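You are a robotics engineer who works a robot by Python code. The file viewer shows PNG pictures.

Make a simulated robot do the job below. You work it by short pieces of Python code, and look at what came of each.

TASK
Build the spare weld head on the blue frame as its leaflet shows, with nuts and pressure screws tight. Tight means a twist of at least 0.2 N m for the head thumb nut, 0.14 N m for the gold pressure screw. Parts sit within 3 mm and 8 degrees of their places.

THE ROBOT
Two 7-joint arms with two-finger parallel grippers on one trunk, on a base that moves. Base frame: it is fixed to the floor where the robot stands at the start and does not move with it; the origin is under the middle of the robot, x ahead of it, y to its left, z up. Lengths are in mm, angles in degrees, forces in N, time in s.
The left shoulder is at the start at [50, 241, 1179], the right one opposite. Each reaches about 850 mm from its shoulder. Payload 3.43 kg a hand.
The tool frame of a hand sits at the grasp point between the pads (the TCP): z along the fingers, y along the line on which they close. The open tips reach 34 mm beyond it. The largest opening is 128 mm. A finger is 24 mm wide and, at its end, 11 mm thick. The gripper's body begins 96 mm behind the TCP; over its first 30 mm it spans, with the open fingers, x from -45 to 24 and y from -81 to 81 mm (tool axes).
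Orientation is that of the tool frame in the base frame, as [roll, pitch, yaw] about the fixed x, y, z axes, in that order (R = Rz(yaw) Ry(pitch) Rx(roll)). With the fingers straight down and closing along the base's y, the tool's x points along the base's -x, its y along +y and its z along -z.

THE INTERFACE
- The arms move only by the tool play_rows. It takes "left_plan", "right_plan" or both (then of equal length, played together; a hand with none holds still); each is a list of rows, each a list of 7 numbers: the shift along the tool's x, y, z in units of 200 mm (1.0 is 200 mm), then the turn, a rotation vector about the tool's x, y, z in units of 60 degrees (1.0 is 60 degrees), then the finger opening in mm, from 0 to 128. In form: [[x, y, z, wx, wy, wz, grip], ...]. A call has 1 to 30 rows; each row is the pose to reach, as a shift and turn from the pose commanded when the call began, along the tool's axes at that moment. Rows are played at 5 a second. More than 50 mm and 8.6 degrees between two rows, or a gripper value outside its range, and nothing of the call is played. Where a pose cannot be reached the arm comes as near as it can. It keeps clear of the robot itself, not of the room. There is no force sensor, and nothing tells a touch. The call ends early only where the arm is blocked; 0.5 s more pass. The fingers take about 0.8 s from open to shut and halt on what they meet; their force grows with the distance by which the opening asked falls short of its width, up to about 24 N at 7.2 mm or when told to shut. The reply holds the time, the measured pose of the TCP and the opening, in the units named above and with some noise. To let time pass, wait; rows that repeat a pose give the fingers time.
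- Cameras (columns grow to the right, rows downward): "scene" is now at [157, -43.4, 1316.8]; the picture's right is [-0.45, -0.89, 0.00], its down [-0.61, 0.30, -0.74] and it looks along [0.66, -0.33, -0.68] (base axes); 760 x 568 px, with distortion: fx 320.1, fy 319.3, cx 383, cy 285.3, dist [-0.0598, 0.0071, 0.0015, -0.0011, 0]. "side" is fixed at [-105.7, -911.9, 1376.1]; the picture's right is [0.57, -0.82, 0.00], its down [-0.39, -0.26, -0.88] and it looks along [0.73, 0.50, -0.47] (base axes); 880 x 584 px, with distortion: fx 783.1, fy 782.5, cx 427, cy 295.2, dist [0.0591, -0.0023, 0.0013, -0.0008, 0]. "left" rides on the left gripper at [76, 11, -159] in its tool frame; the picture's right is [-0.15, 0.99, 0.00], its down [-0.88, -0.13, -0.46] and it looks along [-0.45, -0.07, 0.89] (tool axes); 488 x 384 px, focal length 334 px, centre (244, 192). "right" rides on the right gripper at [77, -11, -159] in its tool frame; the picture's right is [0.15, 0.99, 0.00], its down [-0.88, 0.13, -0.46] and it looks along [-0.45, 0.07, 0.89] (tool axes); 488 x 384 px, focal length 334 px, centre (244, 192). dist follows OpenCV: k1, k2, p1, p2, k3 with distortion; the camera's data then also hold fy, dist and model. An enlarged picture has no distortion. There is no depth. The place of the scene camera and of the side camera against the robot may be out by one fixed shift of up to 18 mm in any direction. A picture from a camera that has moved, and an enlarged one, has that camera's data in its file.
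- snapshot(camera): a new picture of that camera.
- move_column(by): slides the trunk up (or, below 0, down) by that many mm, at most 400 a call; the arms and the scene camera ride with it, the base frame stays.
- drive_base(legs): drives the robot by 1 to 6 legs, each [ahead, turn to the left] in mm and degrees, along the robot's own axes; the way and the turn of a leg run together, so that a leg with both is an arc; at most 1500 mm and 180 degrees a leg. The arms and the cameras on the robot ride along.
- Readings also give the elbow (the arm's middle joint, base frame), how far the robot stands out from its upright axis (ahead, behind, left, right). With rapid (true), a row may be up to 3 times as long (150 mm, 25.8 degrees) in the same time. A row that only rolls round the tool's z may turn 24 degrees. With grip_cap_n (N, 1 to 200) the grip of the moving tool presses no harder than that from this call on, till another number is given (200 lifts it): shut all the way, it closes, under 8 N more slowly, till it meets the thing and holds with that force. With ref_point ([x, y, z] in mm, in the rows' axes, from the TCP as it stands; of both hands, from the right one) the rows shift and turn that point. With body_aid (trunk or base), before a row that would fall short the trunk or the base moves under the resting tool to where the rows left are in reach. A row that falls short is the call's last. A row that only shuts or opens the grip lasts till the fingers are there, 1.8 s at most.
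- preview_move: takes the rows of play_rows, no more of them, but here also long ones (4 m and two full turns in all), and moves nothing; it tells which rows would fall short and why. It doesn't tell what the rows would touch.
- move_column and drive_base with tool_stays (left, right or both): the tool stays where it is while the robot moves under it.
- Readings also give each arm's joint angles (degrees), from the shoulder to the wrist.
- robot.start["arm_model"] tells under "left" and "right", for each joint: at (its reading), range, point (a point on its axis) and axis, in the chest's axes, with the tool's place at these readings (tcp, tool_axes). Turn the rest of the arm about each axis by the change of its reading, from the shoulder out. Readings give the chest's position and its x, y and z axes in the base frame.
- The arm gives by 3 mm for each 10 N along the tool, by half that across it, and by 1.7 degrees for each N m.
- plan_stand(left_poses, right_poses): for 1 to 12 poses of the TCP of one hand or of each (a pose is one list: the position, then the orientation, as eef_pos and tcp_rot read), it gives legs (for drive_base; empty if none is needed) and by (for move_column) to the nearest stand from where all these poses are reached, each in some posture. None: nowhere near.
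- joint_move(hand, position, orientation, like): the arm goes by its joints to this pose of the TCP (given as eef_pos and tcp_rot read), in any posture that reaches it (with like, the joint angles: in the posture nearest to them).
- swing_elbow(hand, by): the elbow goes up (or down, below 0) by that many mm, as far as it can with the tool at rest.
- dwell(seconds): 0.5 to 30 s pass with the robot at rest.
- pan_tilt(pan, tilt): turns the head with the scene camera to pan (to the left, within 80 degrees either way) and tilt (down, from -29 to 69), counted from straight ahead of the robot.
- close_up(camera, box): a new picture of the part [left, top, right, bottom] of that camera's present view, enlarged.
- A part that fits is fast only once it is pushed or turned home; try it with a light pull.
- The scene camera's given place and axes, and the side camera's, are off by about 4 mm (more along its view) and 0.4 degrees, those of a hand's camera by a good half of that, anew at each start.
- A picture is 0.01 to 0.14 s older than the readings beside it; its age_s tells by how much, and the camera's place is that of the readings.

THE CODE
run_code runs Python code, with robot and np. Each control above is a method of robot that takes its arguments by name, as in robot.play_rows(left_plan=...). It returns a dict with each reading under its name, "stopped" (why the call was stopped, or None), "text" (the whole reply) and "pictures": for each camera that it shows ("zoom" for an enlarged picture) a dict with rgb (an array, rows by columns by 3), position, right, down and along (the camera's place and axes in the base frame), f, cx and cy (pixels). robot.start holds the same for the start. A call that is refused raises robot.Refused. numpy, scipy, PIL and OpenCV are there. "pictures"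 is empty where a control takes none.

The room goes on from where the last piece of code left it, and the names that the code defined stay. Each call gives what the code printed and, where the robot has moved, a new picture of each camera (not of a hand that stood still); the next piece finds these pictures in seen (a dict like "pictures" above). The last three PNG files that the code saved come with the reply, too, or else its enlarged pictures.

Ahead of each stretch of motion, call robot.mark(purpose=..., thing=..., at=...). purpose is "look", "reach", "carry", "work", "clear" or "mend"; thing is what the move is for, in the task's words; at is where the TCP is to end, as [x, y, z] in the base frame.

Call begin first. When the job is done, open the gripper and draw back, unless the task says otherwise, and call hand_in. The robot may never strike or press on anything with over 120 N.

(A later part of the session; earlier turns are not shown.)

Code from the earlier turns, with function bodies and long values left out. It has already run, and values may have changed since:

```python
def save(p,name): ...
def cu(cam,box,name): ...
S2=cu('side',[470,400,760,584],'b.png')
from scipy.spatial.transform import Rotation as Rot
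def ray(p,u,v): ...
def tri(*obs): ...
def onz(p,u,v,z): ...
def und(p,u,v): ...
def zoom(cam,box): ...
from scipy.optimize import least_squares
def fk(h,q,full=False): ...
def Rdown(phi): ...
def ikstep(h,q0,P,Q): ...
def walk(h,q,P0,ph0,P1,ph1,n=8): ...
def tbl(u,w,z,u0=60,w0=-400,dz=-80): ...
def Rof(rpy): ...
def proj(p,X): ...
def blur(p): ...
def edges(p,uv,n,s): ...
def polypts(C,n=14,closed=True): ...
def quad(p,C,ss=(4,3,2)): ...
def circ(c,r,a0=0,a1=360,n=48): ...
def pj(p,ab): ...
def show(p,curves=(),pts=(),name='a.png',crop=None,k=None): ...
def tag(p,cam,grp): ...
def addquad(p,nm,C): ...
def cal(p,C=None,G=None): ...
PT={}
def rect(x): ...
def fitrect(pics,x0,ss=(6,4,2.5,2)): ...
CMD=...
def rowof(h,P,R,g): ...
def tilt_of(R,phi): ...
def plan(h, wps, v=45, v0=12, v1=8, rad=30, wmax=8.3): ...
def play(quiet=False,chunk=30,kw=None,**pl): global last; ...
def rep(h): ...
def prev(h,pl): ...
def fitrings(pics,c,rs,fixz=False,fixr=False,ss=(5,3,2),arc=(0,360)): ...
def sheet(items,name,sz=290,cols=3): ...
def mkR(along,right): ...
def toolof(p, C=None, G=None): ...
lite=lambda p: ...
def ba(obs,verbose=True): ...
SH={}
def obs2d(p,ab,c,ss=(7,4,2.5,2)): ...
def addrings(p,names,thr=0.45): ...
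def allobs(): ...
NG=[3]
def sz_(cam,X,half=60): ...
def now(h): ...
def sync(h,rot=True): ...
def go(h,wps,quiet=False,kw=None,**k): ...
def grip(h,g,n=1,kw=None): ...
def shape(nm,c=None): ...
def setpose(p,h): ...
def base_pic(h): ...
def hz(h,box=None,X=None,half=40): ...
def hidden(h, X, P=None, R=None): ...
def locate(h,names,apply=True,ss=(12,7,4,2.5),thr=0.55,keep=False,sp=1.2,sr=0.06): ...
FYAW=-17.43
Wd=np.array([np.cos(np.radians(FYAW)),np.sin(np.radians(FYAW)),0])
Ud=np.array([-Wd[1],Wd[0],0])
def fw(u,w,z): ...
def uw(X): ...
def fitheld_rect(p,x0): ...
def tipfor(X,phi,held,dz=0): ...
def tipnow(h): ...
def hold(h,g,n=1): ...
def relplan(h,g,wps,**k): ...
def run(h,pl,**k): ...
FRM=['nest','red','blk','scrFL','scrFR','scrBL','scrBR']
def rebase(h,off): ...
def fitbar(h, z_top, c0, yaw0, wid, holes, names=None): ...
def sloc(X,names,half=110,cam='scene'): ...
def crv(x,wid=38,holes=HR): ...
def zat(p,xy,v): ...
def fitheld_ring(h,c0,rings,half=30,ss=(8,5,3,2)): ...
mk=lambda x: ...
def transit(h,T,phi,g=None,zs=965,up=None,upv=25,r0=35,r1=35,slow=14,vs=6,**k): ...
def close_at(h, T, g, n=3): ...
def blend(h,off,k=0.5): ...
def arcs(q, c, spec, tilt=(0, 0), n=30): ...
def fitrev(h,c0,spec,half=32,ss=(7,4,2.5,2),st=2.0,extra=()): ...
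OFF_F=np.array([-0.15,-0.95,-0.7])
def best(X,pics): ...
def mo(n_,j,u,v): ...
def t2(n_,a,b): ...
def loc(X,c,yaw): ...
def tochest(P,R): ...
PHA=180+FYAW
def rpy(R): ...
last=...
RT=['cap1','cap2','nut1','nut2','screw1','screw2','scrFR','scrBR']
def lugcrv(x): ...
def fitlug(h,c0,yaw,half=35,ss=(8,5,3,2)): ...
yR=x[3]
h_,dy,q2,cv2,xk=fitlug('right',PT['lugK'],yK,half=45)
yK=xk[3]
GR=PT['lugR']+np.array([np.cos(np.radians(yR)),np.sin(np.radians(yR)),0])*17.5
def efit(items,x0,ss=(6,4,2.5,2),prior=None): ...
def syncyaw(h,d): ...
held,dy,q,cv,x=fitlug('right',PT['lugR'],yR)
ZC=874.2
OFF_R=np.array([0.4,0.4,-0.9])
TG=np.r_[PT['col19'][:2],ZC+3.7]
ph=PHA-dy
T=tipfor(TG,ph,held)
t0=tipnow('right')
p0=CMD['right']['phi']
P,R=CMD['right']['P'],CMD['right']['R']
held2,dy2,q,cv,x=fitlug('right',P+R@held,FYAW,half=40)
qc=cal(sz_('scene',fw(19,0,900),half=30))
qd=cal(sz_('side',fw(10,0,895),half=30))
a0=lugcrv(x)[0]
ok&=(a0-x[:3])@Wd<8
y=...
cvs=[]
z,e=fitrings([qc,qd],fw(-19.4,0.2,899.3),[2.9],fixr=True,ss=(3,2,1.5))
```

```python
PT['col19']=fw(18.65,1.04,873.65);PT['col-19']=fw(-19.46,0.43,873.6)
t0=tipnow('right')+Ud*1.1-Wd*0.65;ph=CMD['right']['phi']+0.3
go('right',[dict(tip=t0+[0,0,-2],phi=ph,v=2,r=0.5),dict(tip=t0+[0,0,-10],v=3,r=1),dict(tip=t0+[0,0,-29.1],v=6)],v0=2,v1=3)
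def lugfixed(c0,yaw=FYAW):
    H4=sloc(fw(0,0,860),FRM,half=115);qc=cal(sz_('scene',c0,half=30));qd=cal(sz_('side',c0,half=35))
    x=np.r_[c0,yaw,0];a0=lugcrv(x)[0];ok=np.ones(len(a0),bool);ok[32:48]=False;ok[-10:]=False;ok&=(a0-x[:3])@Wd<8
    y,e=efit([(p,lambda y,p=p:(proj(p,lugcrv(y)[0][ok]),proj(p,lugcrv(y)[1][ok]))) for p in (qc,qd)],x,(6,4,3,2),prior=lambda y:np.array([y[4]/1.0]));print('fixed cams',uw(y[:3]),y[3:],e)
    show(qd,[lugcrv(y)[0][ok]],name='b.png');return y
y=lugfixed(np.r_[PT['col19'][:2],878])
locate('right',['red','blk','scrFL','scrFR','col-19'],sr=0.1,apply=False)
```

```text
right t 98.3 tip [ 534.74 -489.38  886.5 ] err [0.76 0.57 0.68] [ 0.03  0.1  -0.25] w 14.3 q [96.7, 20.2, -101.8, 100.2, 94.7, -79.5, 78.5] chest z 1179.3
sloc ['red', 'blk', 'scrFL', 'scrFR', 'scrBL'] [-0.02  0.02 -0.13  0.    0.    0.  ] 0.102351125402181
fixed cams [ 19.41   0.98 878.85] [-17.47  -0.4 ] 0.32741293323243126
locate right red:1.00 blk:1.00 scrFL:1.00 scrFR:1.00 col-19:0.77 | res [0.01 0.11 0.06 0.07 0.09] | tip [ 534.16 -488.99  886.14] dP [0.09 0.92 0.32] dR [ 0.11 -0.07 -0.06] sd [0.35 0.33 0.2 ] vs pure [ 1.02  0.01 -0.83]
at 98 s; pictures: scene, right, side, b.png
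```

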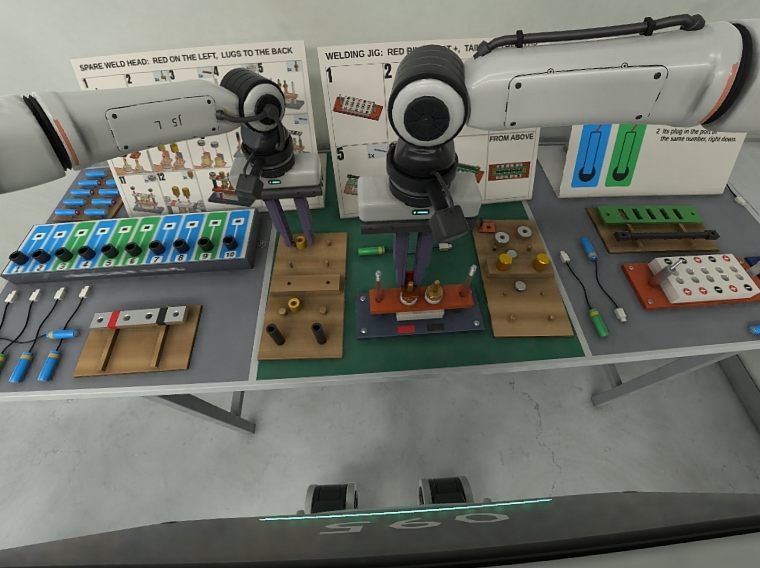

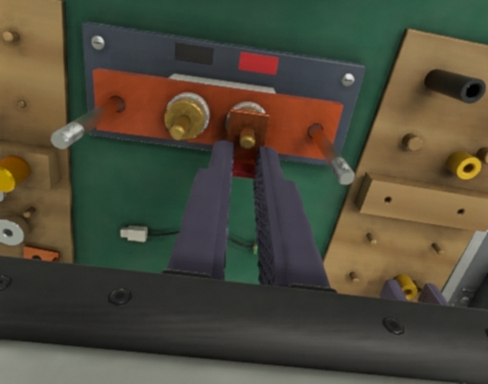

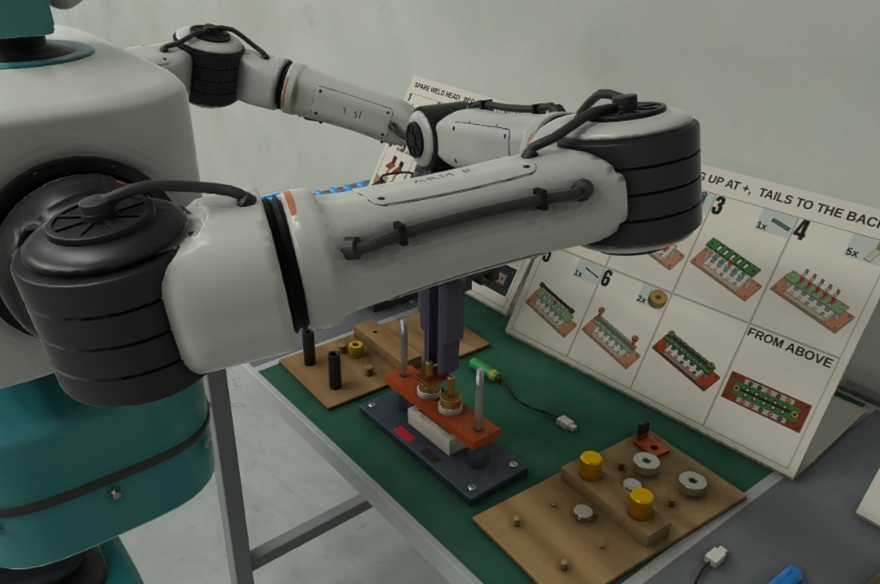

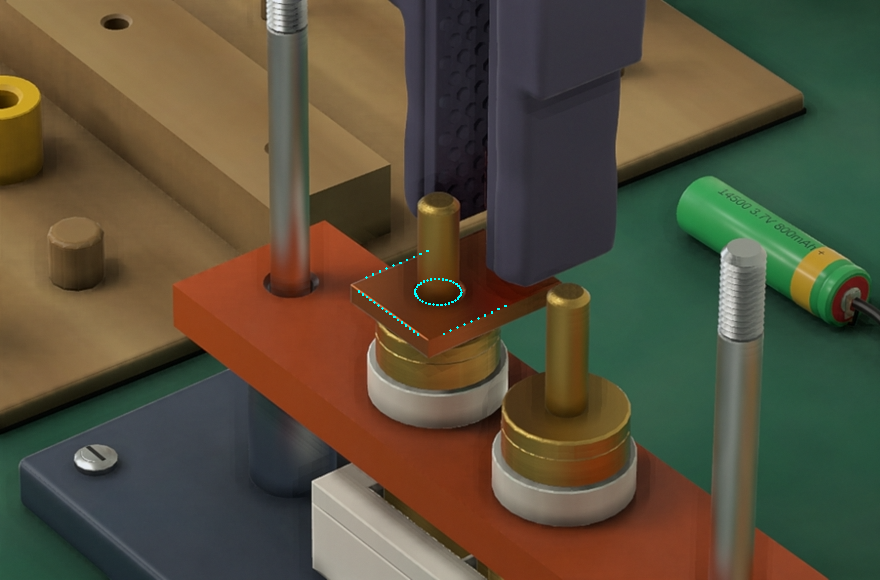

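```python
robot.mark(purpose='clear',thing='red lug',at=[534,-489,920]);grip('right',24)
GK=PT['lugK']+np.array([np.cos(np.radians(yK)),np.sin(np.radians(yK)),0])*17.5
robot.mark(purpose='reach',thing='black lug',at=[640,-699,851])
rebase('right',[0.6,0.3,-1.0]);t0=tipnow('right');p0=CMD['right']['phi'];ph=yK+180
pl=plan('right',[dict(d=[0,0,25],v=18,r=5),dict(tip=[t0[0],t0[1],962],phi=p0+10,r=30),dict(tip=[GK[0],GK[1],950],phi=ph-12,g=27,r=50),dict(tip=[GK[0],GK[1],842],phi=ph,v=30,r=4),dict(tip=[GK[0],GK[1],829],v=10,r=2),dict(tip=[GK[0],GK[1],816.3],v=6)],v1=4)
r=prev('right',pl);assert 'every row' in r['text'];run('right',pl)
locate('right',RT+['lugK'],sr=0.1)
held,dy,q,cv,x=fitlug('right',PT['lugK'],yK);show(q,[cv],name='a.png')
y=lugfixed(np.r_[PT['col19'][:2],878])
```

```text
right t 99.0 tip [ 534.54 -489.28  886.4 ] err [0.56 0.67 0.58] [ 0.03  0.1  -0.25] w 24.2 q [96.7, 20.2, -101.8, 100.2, 94.7, -79.5, 78.5] chest z 1179.2
17 rows; every row is in reach
right t 102.9 tip [ 640.55 -699.82  817.5 ] err [ 0.15 -0.54  1.2 ] [-0.04 -0.09 -0.16] w 26.1 q [85.5, 26.2, -99.8, 60.8, 92.3, -77.8, -49.0] chest z 1177.6
locate right cap2:0.38 nut1:0.67 nut2:0.89 screw1:0.81 scrBR:1.00 lugK:0.96 | res [0.06 0.09 0.08 0.14 0.12] | tip [ 639.89 -699.88  816.99] dP [-0.39 -0.69  0.69] dR [ 0.13  0.11 -0.01] sd [0.28 0.24 0.25] vs pure [ 0.21 -0.39 -0.31]
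lug [ 633.11 -714.95  808.     65.71    0.06] held [16.54 -0.11 42.97] dyaw 0.25 e 0.26 uw [-166.26  179.83  808.  ]
sloc ['red', 'blk', 'scrFL', 'scrFR', 'scrBL'] [-0.05  0.02 -0.17  0.    0.01  0.  ] 0.0924120809747009
fixed cams [ 19.33   0.44 878.32] [-17.33   0.11] 0.2630990365831274
at 103 s; pictures: scene, right, side, a.png, b.png
```

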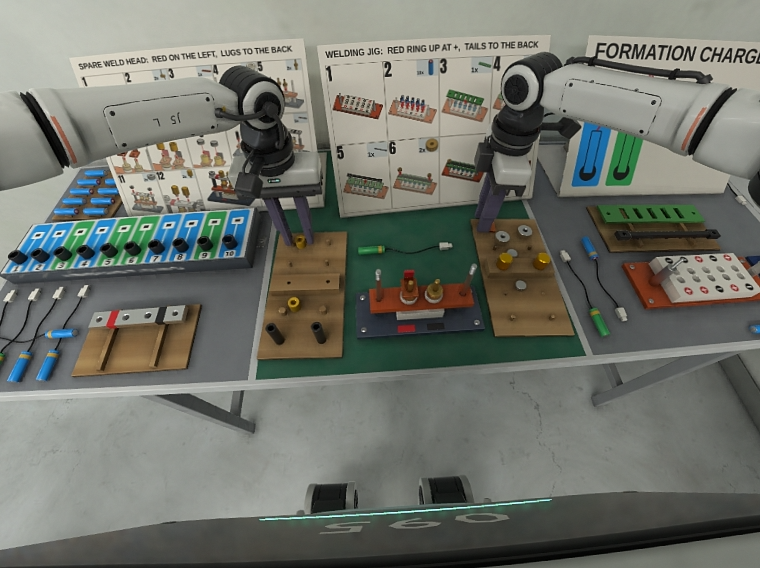

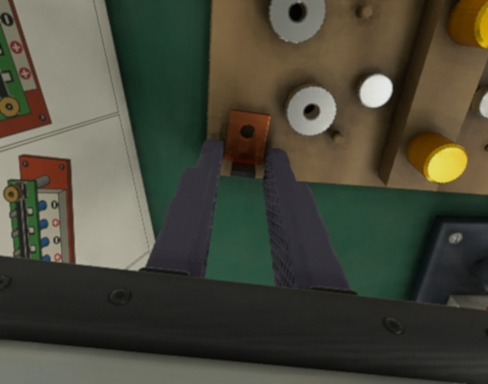

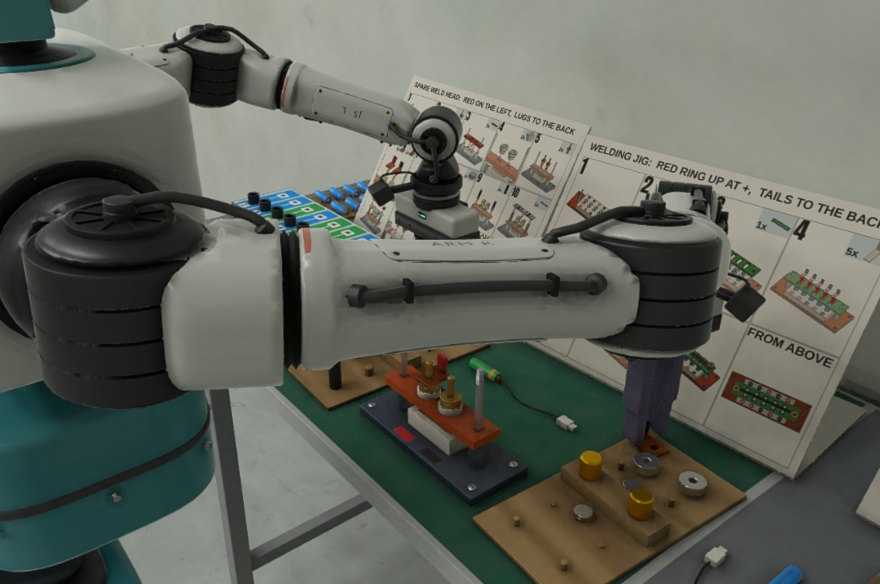

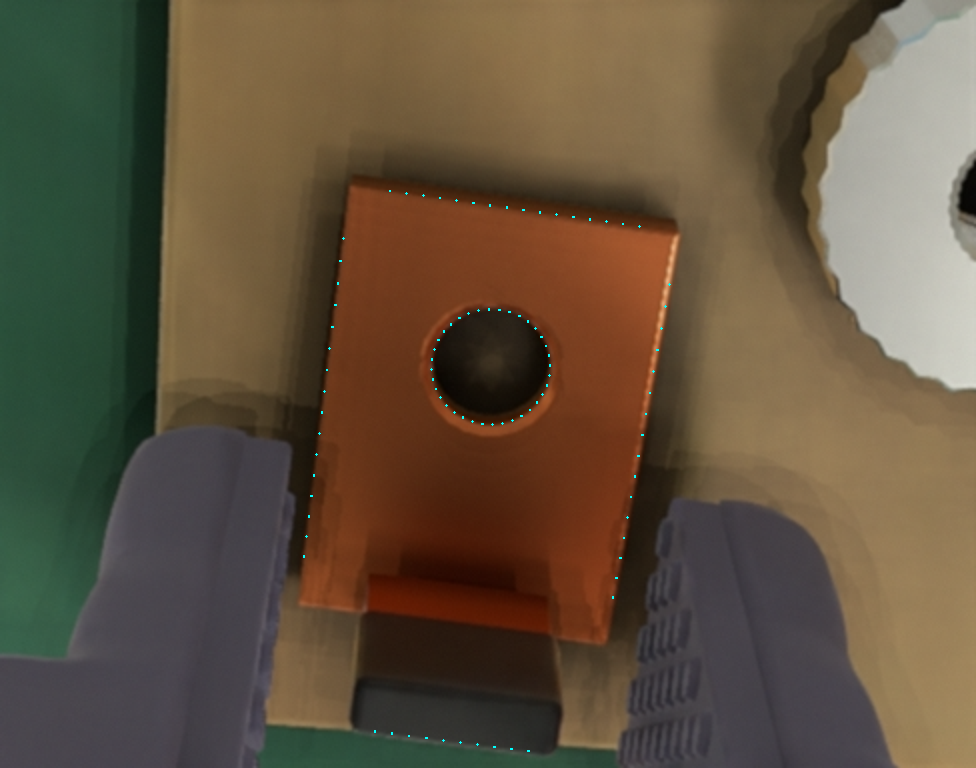

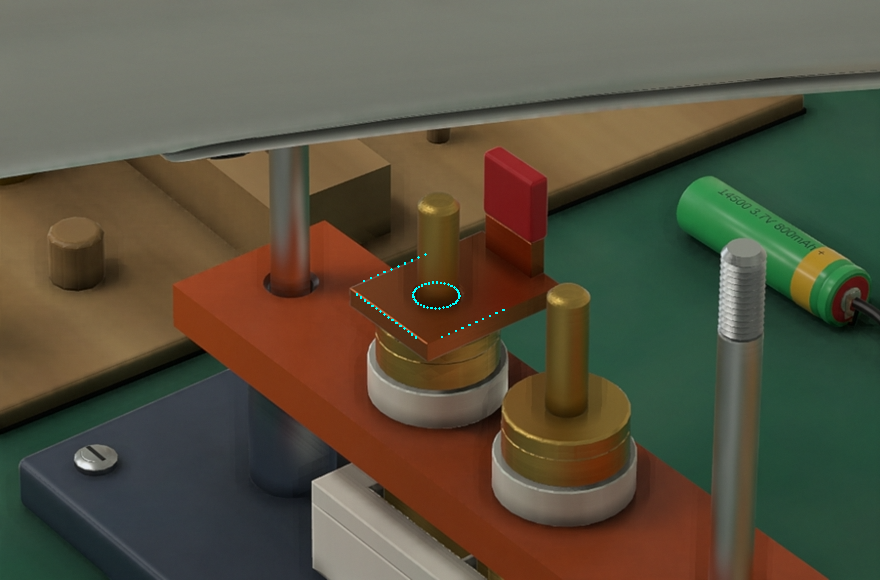

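```python
grip('right',6)
locate('right',RT,apply=False,sr=0.1)
held,dy,q,cv,x=fitlug('right',PT['lugK'],yK);assert 11<last['right_gripper_width']<16
robot.mark(purpose='carry',thing='black lug',at=[522,-526,921])
OFF_R=np.array([0.9,-0.1,-0.7]);rebase('right',OFF_R)
TG=np.r_[PT['col-19'][:2],878.2];ph=PHA-dy+0.2;T=tipfor(TG,ph-0.2,held)
t0=tipnow('right');p0=CMD['right']['phi']
go('right',[dict(d=[0,0,25],v=14,r=5),dict(tip=[t0[0],t0[1],968],phi=p0-18,r=45),dict(tip=[T[0],T[1],968],phi=ph,r=25),dict(tip=T+[0,0,41],v=25,r=4),dict(tip=T+[0,0,28.5],v=5)],v1=4)
locate('right',['red','blk','scrFL','scrFR'],sr=0.1)
P,R=CMD['right']['P'],CMD['right']['R'];held2,dy2,q,cv,x=fitlug('right',P+R@held,FYAW,half=40)
y=lugfixed(x[:3]);print('stem at',uw(PT['col-19']))
```

```text
right t 103.6 tip [ 640.45 -699.92  817.4 ] err [0.44 0.05 0.41] [-0.04 -0.09 -0.16] w 14.4 q [85.5, 26.3, -99.8, 60.8, 92.3, -77.8, -48.9] chest z 1177.6
locate right cap2:0.88 nut1:0.79 nut2:0.93 screw1:0.85 scrBR:1.00 | res [0.03 0.08 0.03 0.11 0.1 ] | tip [ 639.82 -699.91  817.09] dP [-0.1  -0.02  0.1 ] dR [ 0.1   0.06 -0.02] sd [0.28 0.24 0.28] vs pure [ 0.11 -0.41 -0.21]
lug [ 633.16 -714.93  808.     65.7     0.38] held [16.43 -0.2  43.07] dyaw 0.26 e 0.22 uw [-166.22  179.87  808.  ]
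right t 107.3 tip [ 521.66 -525.33  916.5 ] err [0.06 0.57 0.73] [ 0.13  0.06 -0.31] w 14.3 q [99.2, 27.6, -99.9, 104.9, 96.6, -82.5, 75.8] chest z 1180.7
locate right red:1.00 blk:1.00 scrFL:1.00 scrFR:1.00 | res [0.03 0.1  0.09 0.22] | tip [ 521.28 -525.76  915.74] dP [-0.36  0.17 -0.03] dR [ 0.07 -0.01 -0.24] sd [0.47 0.47 0.26] vs pure [ 0.54  0.07 -0.73]
lug [ 505.58 -520.89  906.67  -17.65    0.75] held [16.44 -0.15 43.07] dyaw 0.09 e 0.28 uw [-19.3    0.03 906.67]
sloc ['red', 'blk', 'scrFL', 'scrFR', 'scrBL'] [-0.06  0.03 -0.14  0.    0.01  0.  ] 0.09072747646804519
fixed cams [-19.69  -0.32 906.88] [-17.65  -0.24] 0.3246507568663546
stem at [-19.46   0.43 873.6 ]
at 107 s; pictures: scene, right, side, b.png
```

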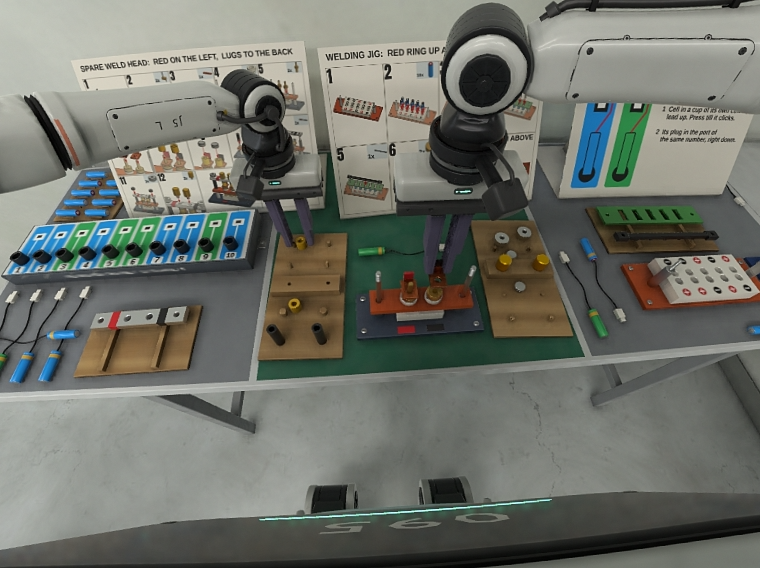

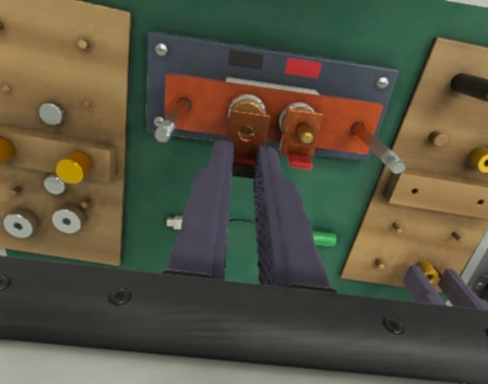

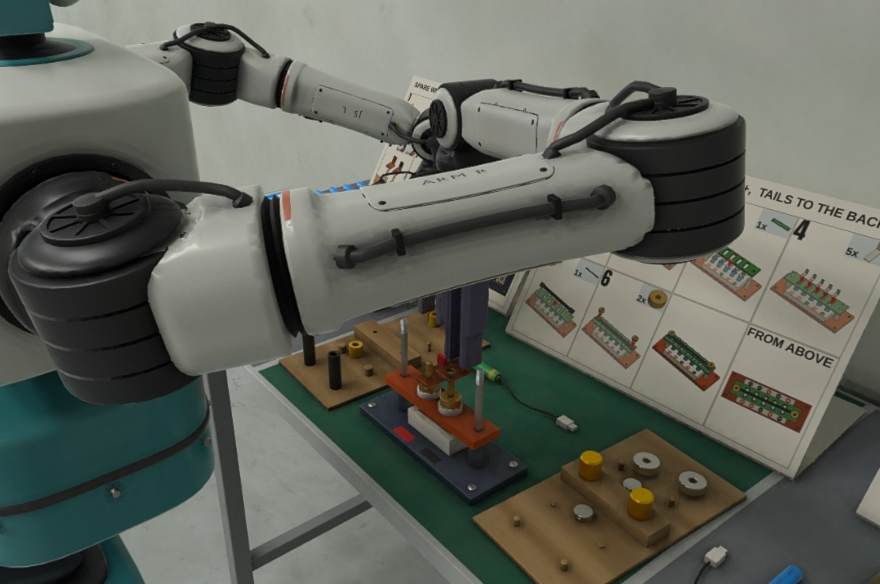

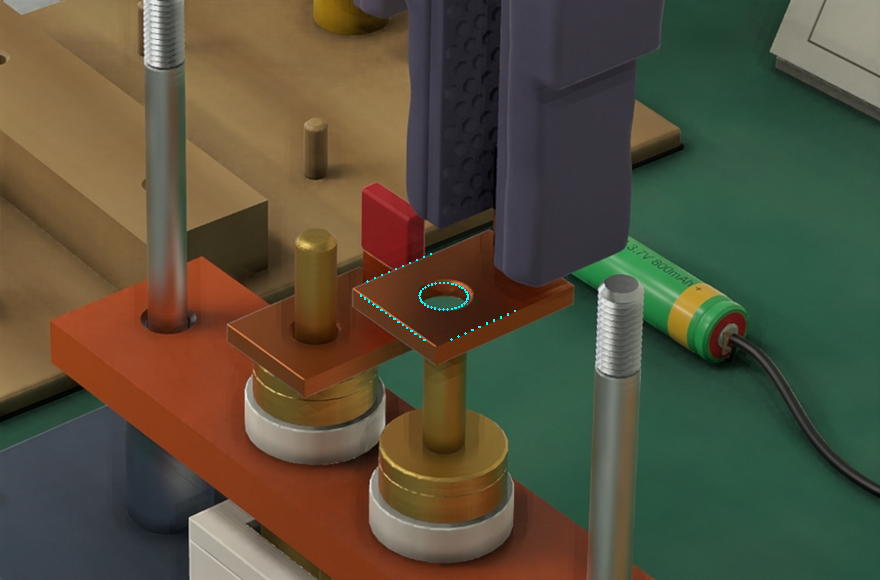

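```python
t0=tipnow('right')+Ud*0.05+Wd*0.6;ph=CMD['right']['phi']+0.2
go('right',[dict(tip=t0+[0,0,-2],phi=ph,v=2,r=0.5),dict(tip=t0+[0,0,-10],v=3,r=1),dict(tip=t0+[0,0,-28.6],v=6)],v0=2,v1=3)
y=lugfixed(np.r_[PT['col-19'][:2],878.5]);assert y[2]<880 and abs(y[4])<3
robot.mark(purpose='clear',thing='black lug',at=[522,-526,921]);grip('right',23)
robot.mark(purpose='reach',thing='steel cap',at=[556,-719,840])
rebase('right',[0.4,0,-0.7]);B=PT['cap2'];print('block back',uw(onz(cal(S2),608,385,819.3)))
transit('right',np.r_[B[:2],806.5],PHA,g=27,zs=958,up=22,r1=50,slow=16)
locate('right',RT,sr=0.1)
held,q,cv=fitheld_ring('right',B,SH['cap2']);show(q,[cv],name='a.png')
y=lugfixed(np.r_[PT['col-19'][:2],878.2])
```

```text
right t 109.0 tip [ 522.04 -525.98  887.6 ] err [ 0.23 -0.06  0.46] [ 0.03  0.1  -0.51] w 14.3 q [96.3, 27.3, -101.6, 104.5, 93.4, -80.2, 75.9] chest z 1180.7
sloc ['red', 'blk', 'scrFL', 'scrFR', 'scrBL'] [-0.06  0.03 -0.14  0.    0.01  0.  ] 0.10468947210333167
fixed cams [-19.88   0.71 878.77] [-17.54   0.25] 0.24016438266224524
right t 109.9 tip [ 522.03 -526.04  887.4 ] err [ 0.23 -0.06  0.26] [-0.07  0.13 -0.11] w 22.9 q [96.2, 27.3, -101.6, 104.5, 93.3, -80.2, 75.4] chest z 1180.7
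block back [-256.91   84.11  819.3 ]
right t 113.0 tip [ 555.69 -719.39  809.  ] err [-0.6  -0.37  2.5 ] [-0.16 -0.16 -0.37] w 26.3 q [87.3, 42.5, -104.7, 85.4, 89.2, -73.5, 42.8] chest z 1180.5
locate right cap1:0.79 cap2:0.60 nut1:0.69 screw1:0.81 screw2:0.98 scrBR:1.00 | res [0.2  0.07 0.12 0.06 0.16 0.07] | tip [ 555.77 -719.09  807.77] dP [-0.49 -0.16  1.27] dR [-0.01 -0.09 -0.28] sd [0.26 0.26 0.18] vs pure [-0.09 -0.16  0.57]
held [-0.47  0.33 30.27] e 0.83 at [ 556.32 -718.92  811.49]
sloc ['red', 'blk', 'scrFL', 'scrFR', 'scrBL'] [-0.06  0.04 -0.12  0.    0.01  0.  ] 0.07381057444110642
fixed cams [-19.88   0.66 878.15] [-16.96   0.56] 0.23982227031949893
at 113 s; pictures: scene, right, side, a.png, b.png
```

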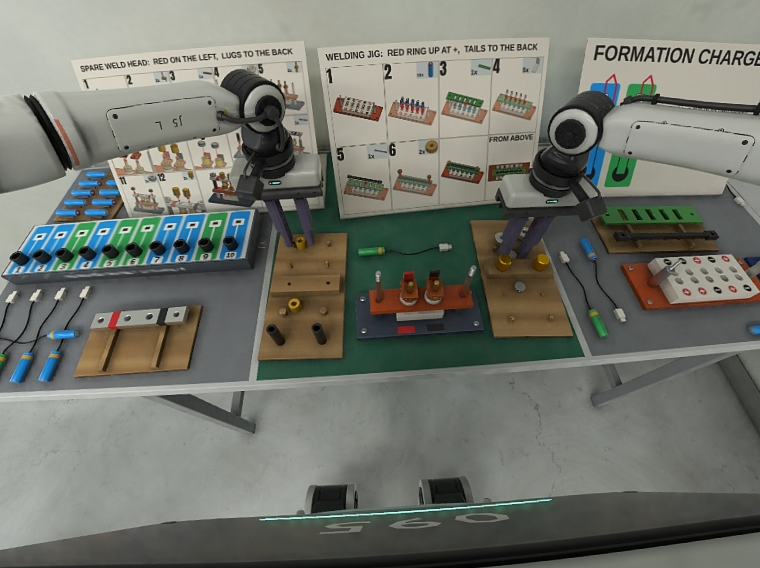

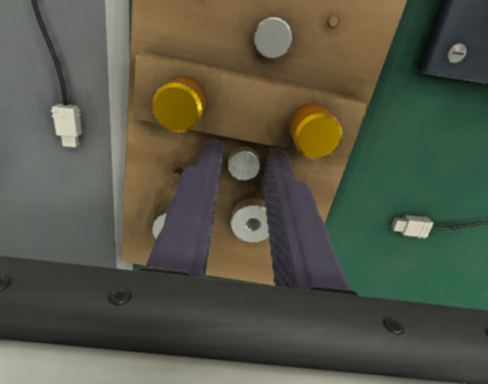

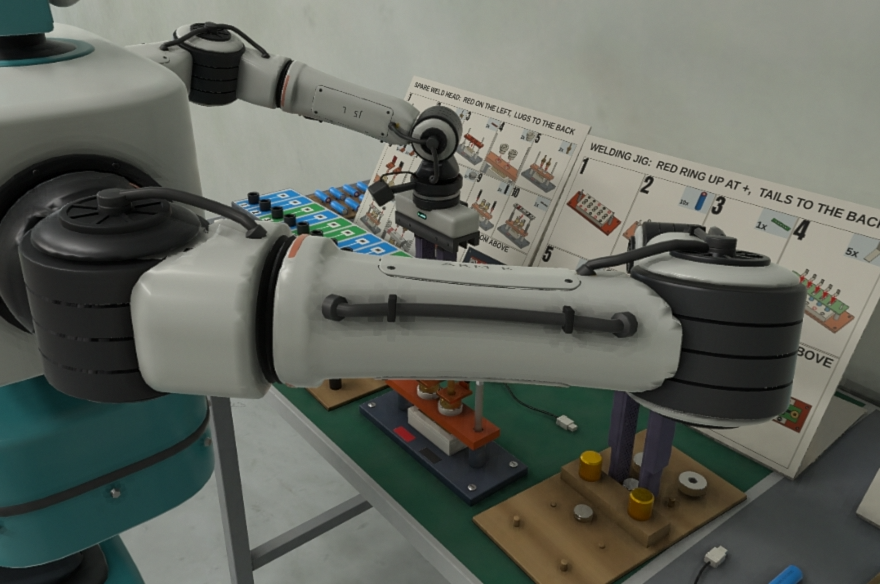

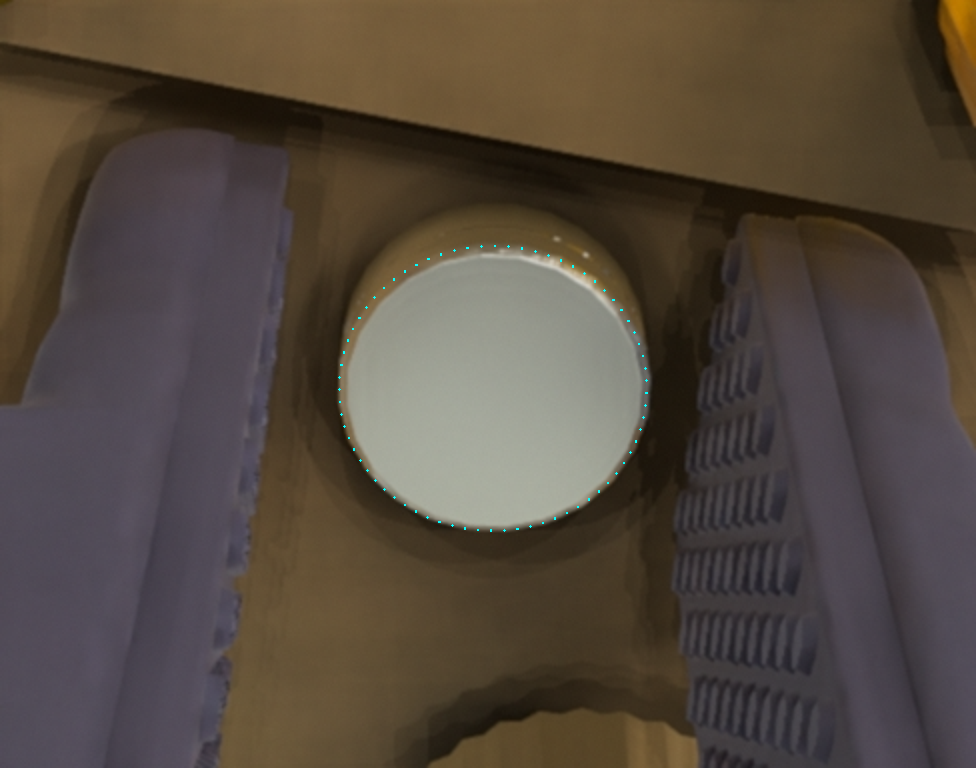

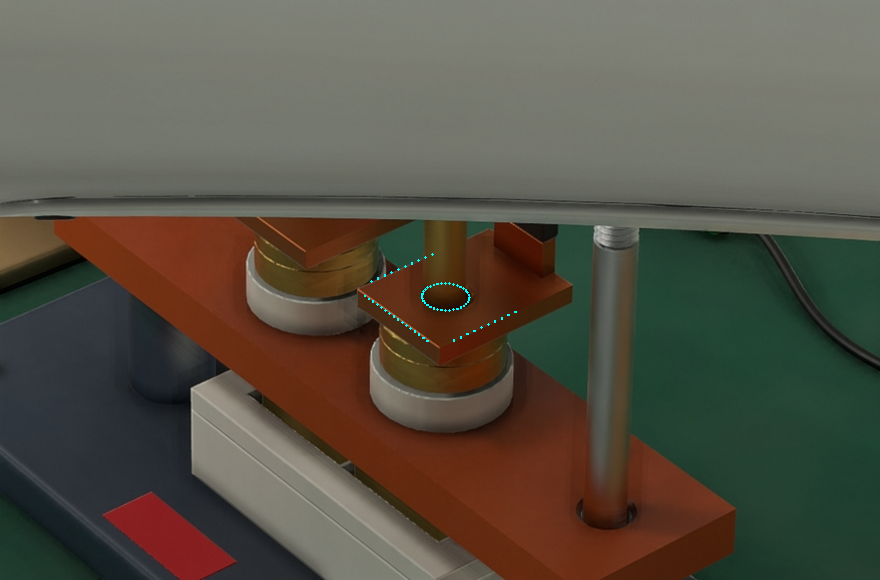

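```python
def stems(name='c.png',z=899.35):
    H4=sloc(fw(0,0,860),FRM,half=115);q5=cal(sz_('scene',fw(0,0,890),half=30));cvs=[]
    for u in (19,-19):
        sp=[(3.95,-1.1,'far',100)];c0=np.r_[PT['col%d'%u][:2],z]
        def fn(x):
            a,b=arcs(q5,np.r_[x,z],sp);d=np.array(q5['position'])-c0;n=np.cross(d,[0,0,1]);n/=np.linalg.norm(n)
            zz=np.linspace(-2,-12,12)[:,None]*[0,0,1];c=np.r_[x,z]
            a=np.r_[a,c+n*3.98+zz,c-n*3.98+zz];b=np.r_[b,c+n*3.98+zz+[0,0,.1],c-n*3.98+zz+[0,0,.1]]
            return proj(q5,a),proj(q5,b)
        x,e=efit([(q5,fn)],c0[:2],(4,2.5,2));PT['stem%d'%u]=np.r_[x,z];print('stem',uw(PT['stem%d'%u]),e);cvs.append(fn(x)[0])
    show(q5,cvs,name=name,crop=(200,150,560,420))
stems()
robot.mark(purpose='reach',thing='gold sleeve',at=[727,-352,851])
NG[0]+=1;B=PT['slF'];locate('left',['slF'],thr=0.5)
close_at('left',np.r_[B[:2],816.9],10)
locate('left',['slF'],apply=False)
held,q,cv=fitheld_ring('left',B,SH['slF']);assert 16<last['left_gripper_width']<20
robot.mark(purpose='carry',thing='gold sleeve',at=[506,-521,924])
rebase('left',OFF_F);TG=np.r_[PT['stem-19'][:2],896.2];T=tipfor(TG,PHA,held)
transit('left',T+[0,0,24],PHA,zs=968,up=20,upv=14,r1=25)
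locate('left',['red','blk','scrFL','scrFR'],sr=0.1)
SLV=[(9.45,-0.2,'all',180),(9.4,-17.7,'near',60)]
P,R=CMD['left']['P'],CMD['left']['R'];held2,q,cv,tl=fitrev('left',P+R@held,SLV,half=40)
show(q,[cv,circ(PT['stem19'],3)[0],circ(PT['stem-19']-[0,0,21],4)[0]],name='a.png')
```

```text
sloc ['red', 'blk', 'scrFL', 'scrFR', 'scrBL'] [-0.06  0.04 -0.12  0.    0.01  0.  ] 0.07101881365482371
stem [ 19.31   0.56 899.35] 0.2334072771431025
stem [-19.31   0.14 899.35] 0.29439705421055995
locate left slF:1.00 | res [0.] | tip [ 727.23 -352.11  818.07] dP [-0.1  -0.23  0.01] dR [-0.  0. -0.] sd [0.47 0.31 1.11] vs pure [ 0.74 -0.49 -0.83]
left t 113.8 tip [ 726.47 -352.42  819.2 ] err [-0.39 -0.18  2.3 ] [-0.04  0.22  0.33] w 17.4 q [88.9, 21.8, -106.4, 67.9, -84.4, 74.1, -133.5] chest z 1180.5
locate left slF:0.86 | res [0.] | tip [ 727.17 -352.2   816.97] dP [0.19 0.02 0.07] dR [ 0. -0.  0.] sd [0.47 0.31 1.11] vs pure [ 0.92 -0.47 -0.77]
held [ 0.14 -0.02 28.17] e 0.43 at [ 727.04 -352.18  822.79]
left t 117.1 tip [ 505.03 -521.14  915.  ] err [-0.73 -0.15  0.63] [-0.07  0.13  0.13] w 17.4 q [99.9, -1.9, -100.0, 84.1, -78.9, 80.8, -94.7] chest z 1180.5
locate left red:1.00 blk:1.00 scrFL:1.00 scrFR:1.00 | res [0.02 0.09 0.1  0.03] | tip [ 504.88 -520.86  914.57] dP [-0.93  0.1   0.2 ] dR [-0.02  0.04  0.18] sd [0.47 0.47 0.24] vs pure [-1.08 -0.85 -0.5 ]
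held [-0.09 -0.21 28.17] tilt 1.08 e 0.13 uw [-19.69  -0.56 920.4 ]
at 117 s; pictures: scene, left, side, c.png, a.png
```

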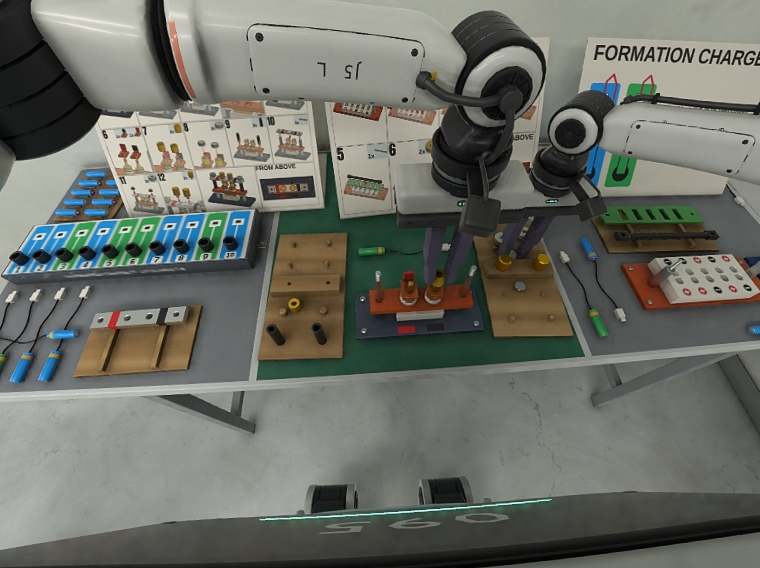

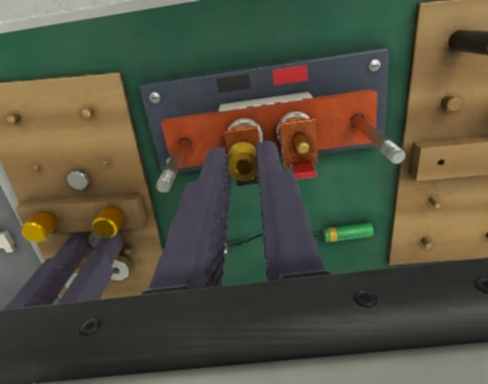

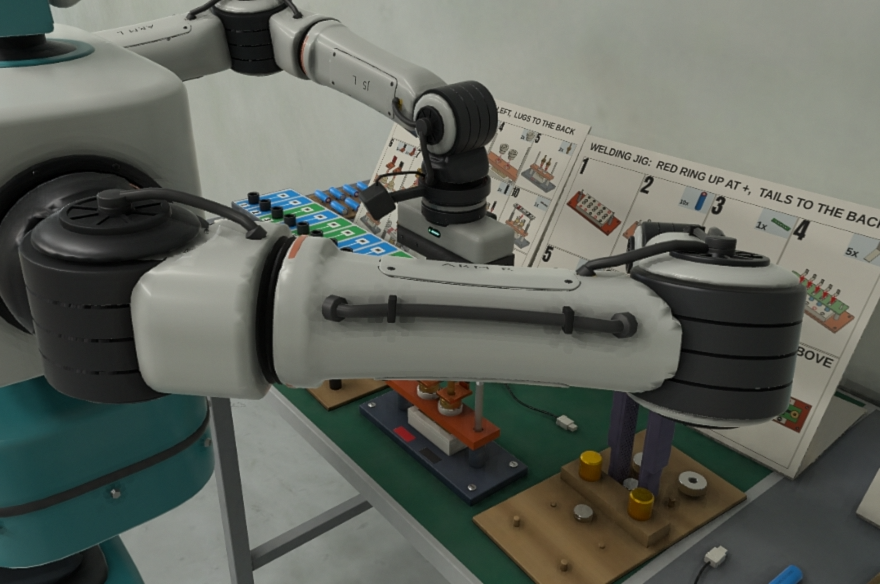

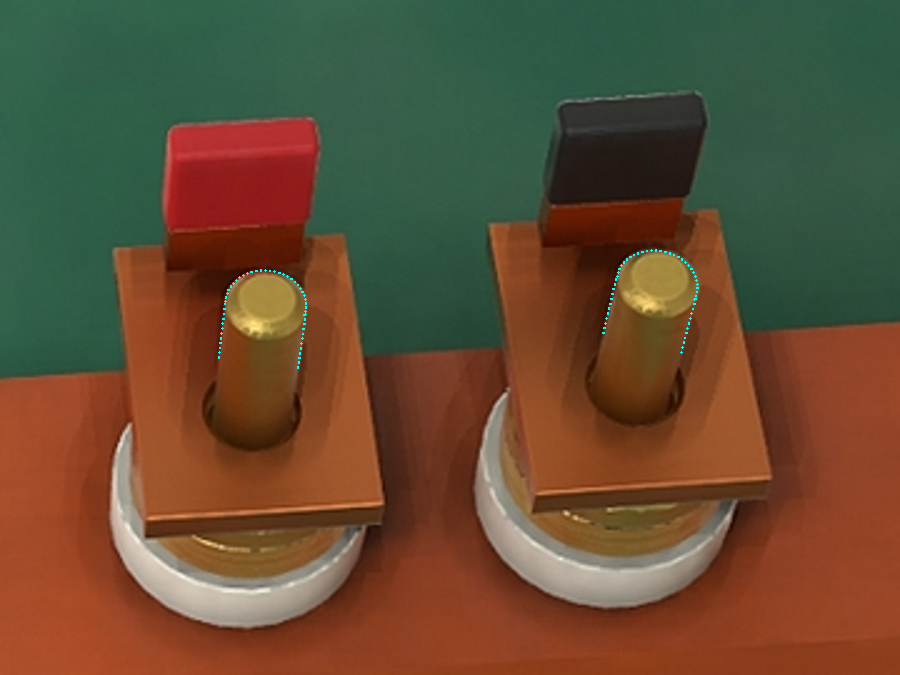

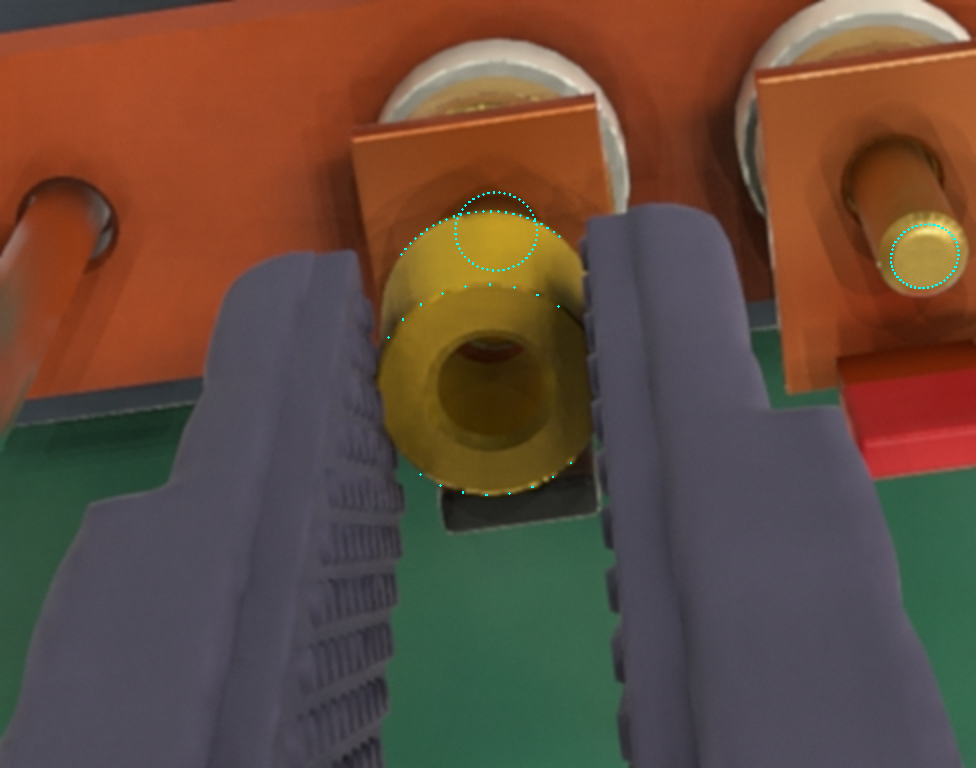

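```python
blend('left',OFF_F,0.35);T=tipfor(TG+Wd*0.3,PHA,held2)
go('left',[dict(tip=T+[0,0,22],v=2,r=0.5),dict(tip=T+[0,0,15],v=3,r=1),dict(tip=T+[0,0,0.3],v=6)],v0=2,v1=3)
locate('left',['red','blk','scrFL','scrFR'],sr=0.1,apply=False)
P,R=toolof(base_pic('left'));h3,q,cv,tl=fitrev('left',P+R@held2,SLV,half=40)
show(q,[cv],name='a.png')
```

```text
left t 118.6 tip [ 507.33 -520.54  891.6 ] err [1.45 0.29 0.93] [-0.07  0.13  0.13] w 17.4 q [97.6, -2.2, -101.8, 83.9, -80.9, 78.8, -94.6] chest z 1180.5
locate left red:1.00 blk:1.00 scrFL:1.00 scrFR:1.00 | res [0.01 0.09 0.1  0.03] | tip [ 506.13 -520.65  891.25] dP [0.18 0.15 0.58] dR [-0.02 -0.    0.17] sd [0.44 0.44 0.22] vs pure [-0.58 -0.73  0.01]
held [ 0.01 -0.06 28.17] tilt 0.69 e 0.14 uw [-18.97   0.47 897.08]
at 119 s; pictures: scene, left, side, a.png
```

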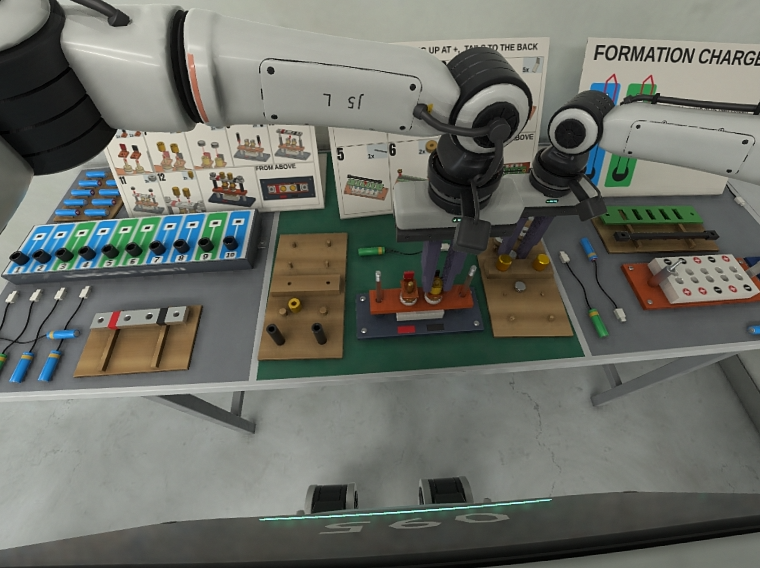

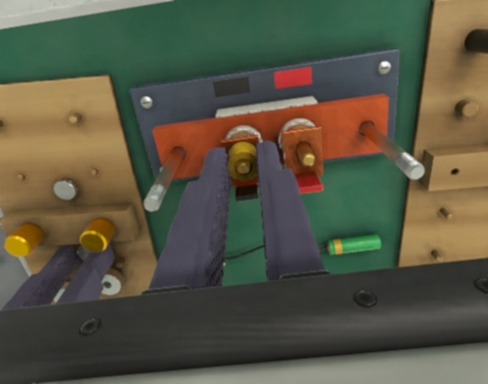

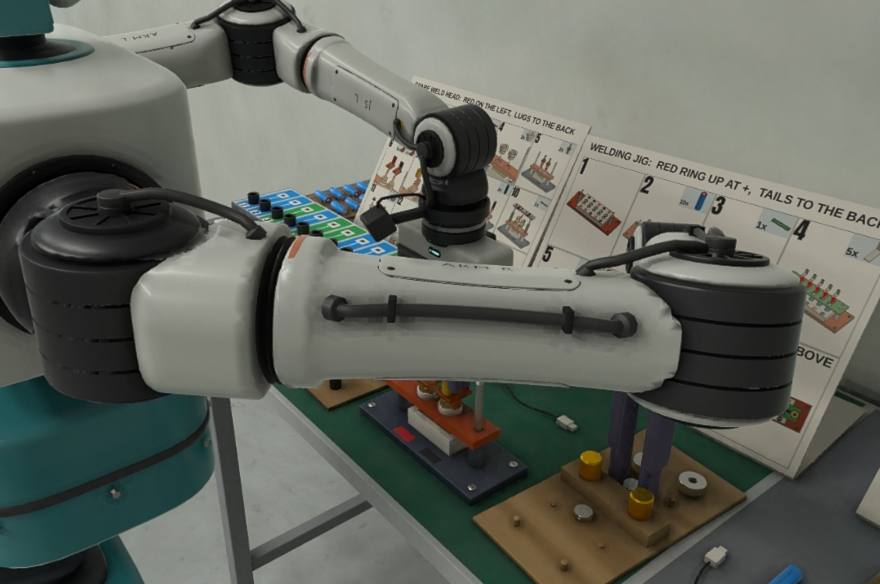

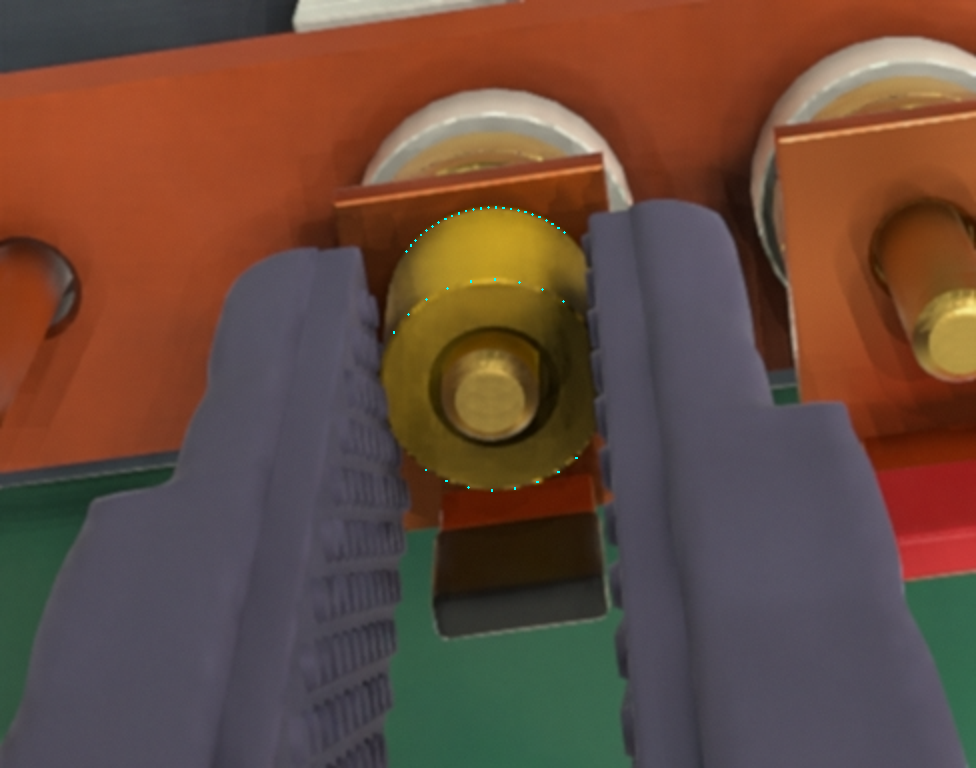

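```python
robot.mark(purpose='clear',thing='gold sleeve',at=[506,-521,925]);grip('left',26)
robot.mark(purpose='reach',thing='second gold sleeve',at=[596,-310,851])
rebase('left',[0.1,-0.4,-0.8]);B=PT['slN']
transit('left',np.r_[B[:2],817.3],PHA,g=28,zs=960,up=15,r0=25,r1=50)
locate('left',['slN','spA','spB','scrBL','scrFL'],thr=0.5,sr=0.1)
held,q,cv=fitheld_ring('left',B,SH['slN']);show(q,[cv],name='b.png')
assert abs(held[1])<1.5 and abs(held[0])<3 and 816.1<tipnow('left')[2]<818.3,(held,tipnow('left'))
grip('left',10)
locate('left',['spA','spB','scrBL','scrFL'],apply=False,sr=0.1)
held,q,cv=fitheld_ring('left',B,SH['slN']);assert 16<last['left_gripper_width']<20
robot.mark(purpose='carry',thing='second gold sleeve',at=[518,-484,924])
OFF_A=np.array([-0.6,-0.8,-0.3]);rebase('left',OFF_A);TG=np.r_[PT['stem19'][:2],896.2]+Wd*0.2;T=tipfor(TG,PHA,held)
transit('left',T+[0,0,24],PHA,zs=968,up=20,upv=14,r1=25)
locate('left',['red','blk','scrFL','scrFR'],sr=0.1)
P,R=CMD['left']['P'],CMD['left']['R'];held2,q,cv,tl=fitrev('left',P+R@held,SLV,half=45);print('stem',uw(PT['stem19']))
show(q,[cv,circ(PT['stem-19'],3)[0],circ(PT['stem19']-[0,0,21],4)[0]],name='a.png')
```

```text
left t 119.3 tip [ 507.2 -521.9  890.9] err [ 1.25 -1.11  0.23] [ 0.   -0.    0.13] w 25.8 q [97.6, -2.2, -101.9, 83.9, -81.0, 78.7, -94.6] chest z 1180.4
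left t 122.3 tip [ 596.84 -310.87  817.9 ] err [ 0.8  -0.48  0.6 ] [-0.13 -0.07  0.03] w 27.7 q [92.3, 36.2, -109.6, 106.7, -93.6, 71.8, -108.3] chest z 1178.2
locate left slN:0.97 spA:0.93 spB:0.98 scrBL:1.00 scrFL:1.00 | res [0.04 0.12 0.03 0.03 0.05] | tip [ 596.41 -310.05  817.33] dP [0.38 0.29 0.03] dR [-0.02 -0.05  0.08] sd [0.23 0.2  0.24] vs pure [ 0.48 -0.11 -0.77]
held [ 0.34 -0.32 28.65] e 0.62 at [ 595.99 -310.25  822.68]
left t 123.0 tip [ 596.84 -310.77  817.9 ] err [ 0.42 -0.67  0.57] [-0.13 -0.07  0.03] w 17.6 q [92.3, 36.2, -109.6, 106.7, -93.6, 71.9, -108.3] chest z 1178.2
locate left spA:0.93 spB:0.97 scrBL:1.00 scrFL:1.00 | res [0.11 0.04 0.06 0.08] | tip [ 596.31 -309.95  817.27] dP [-0.1   0.1  -0.05] dR [-0.02 -0.05  0.1 ] sd [0.23 0.21 0.29] vs pure [ 0.38 -0.01 -0.83]
held [-0.01 -0.15 28.6 ] e 0.67 at [ 596.28 -310.1   822.68]
left t 125.8 tip [ 518.04 -483.77  916.1 ] err [0.12 0.43 1.3 ] [-0.13 -0.07  0.03] w 17.6 q [101.0, 5.3, -100.9, 91.6, -79.2, 79.9, -94.7] chest z 1178.7
locate left red:1.00 blk:1.00 scrFL:1.00 scrFR:1.00 | res [0.01 0.08 0.07 0.02] | tip [ 518.54 -483.72  914.84] dP [0.65 0.41 0.04] dR [-0.01 -0.01  0.1 ] sd [0.48 0.46 0.26] vs pure [ 0.05 -0.39 -0.26]
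held [-0.3  -0.03 28.6 ] tilt 1.52 e 0.14 uw [ 20.02   1.55 920.24]
stem [ 19.31   0.56 899.35]
at 126 s; pictures: scene, left, side, b.png, a.png
```

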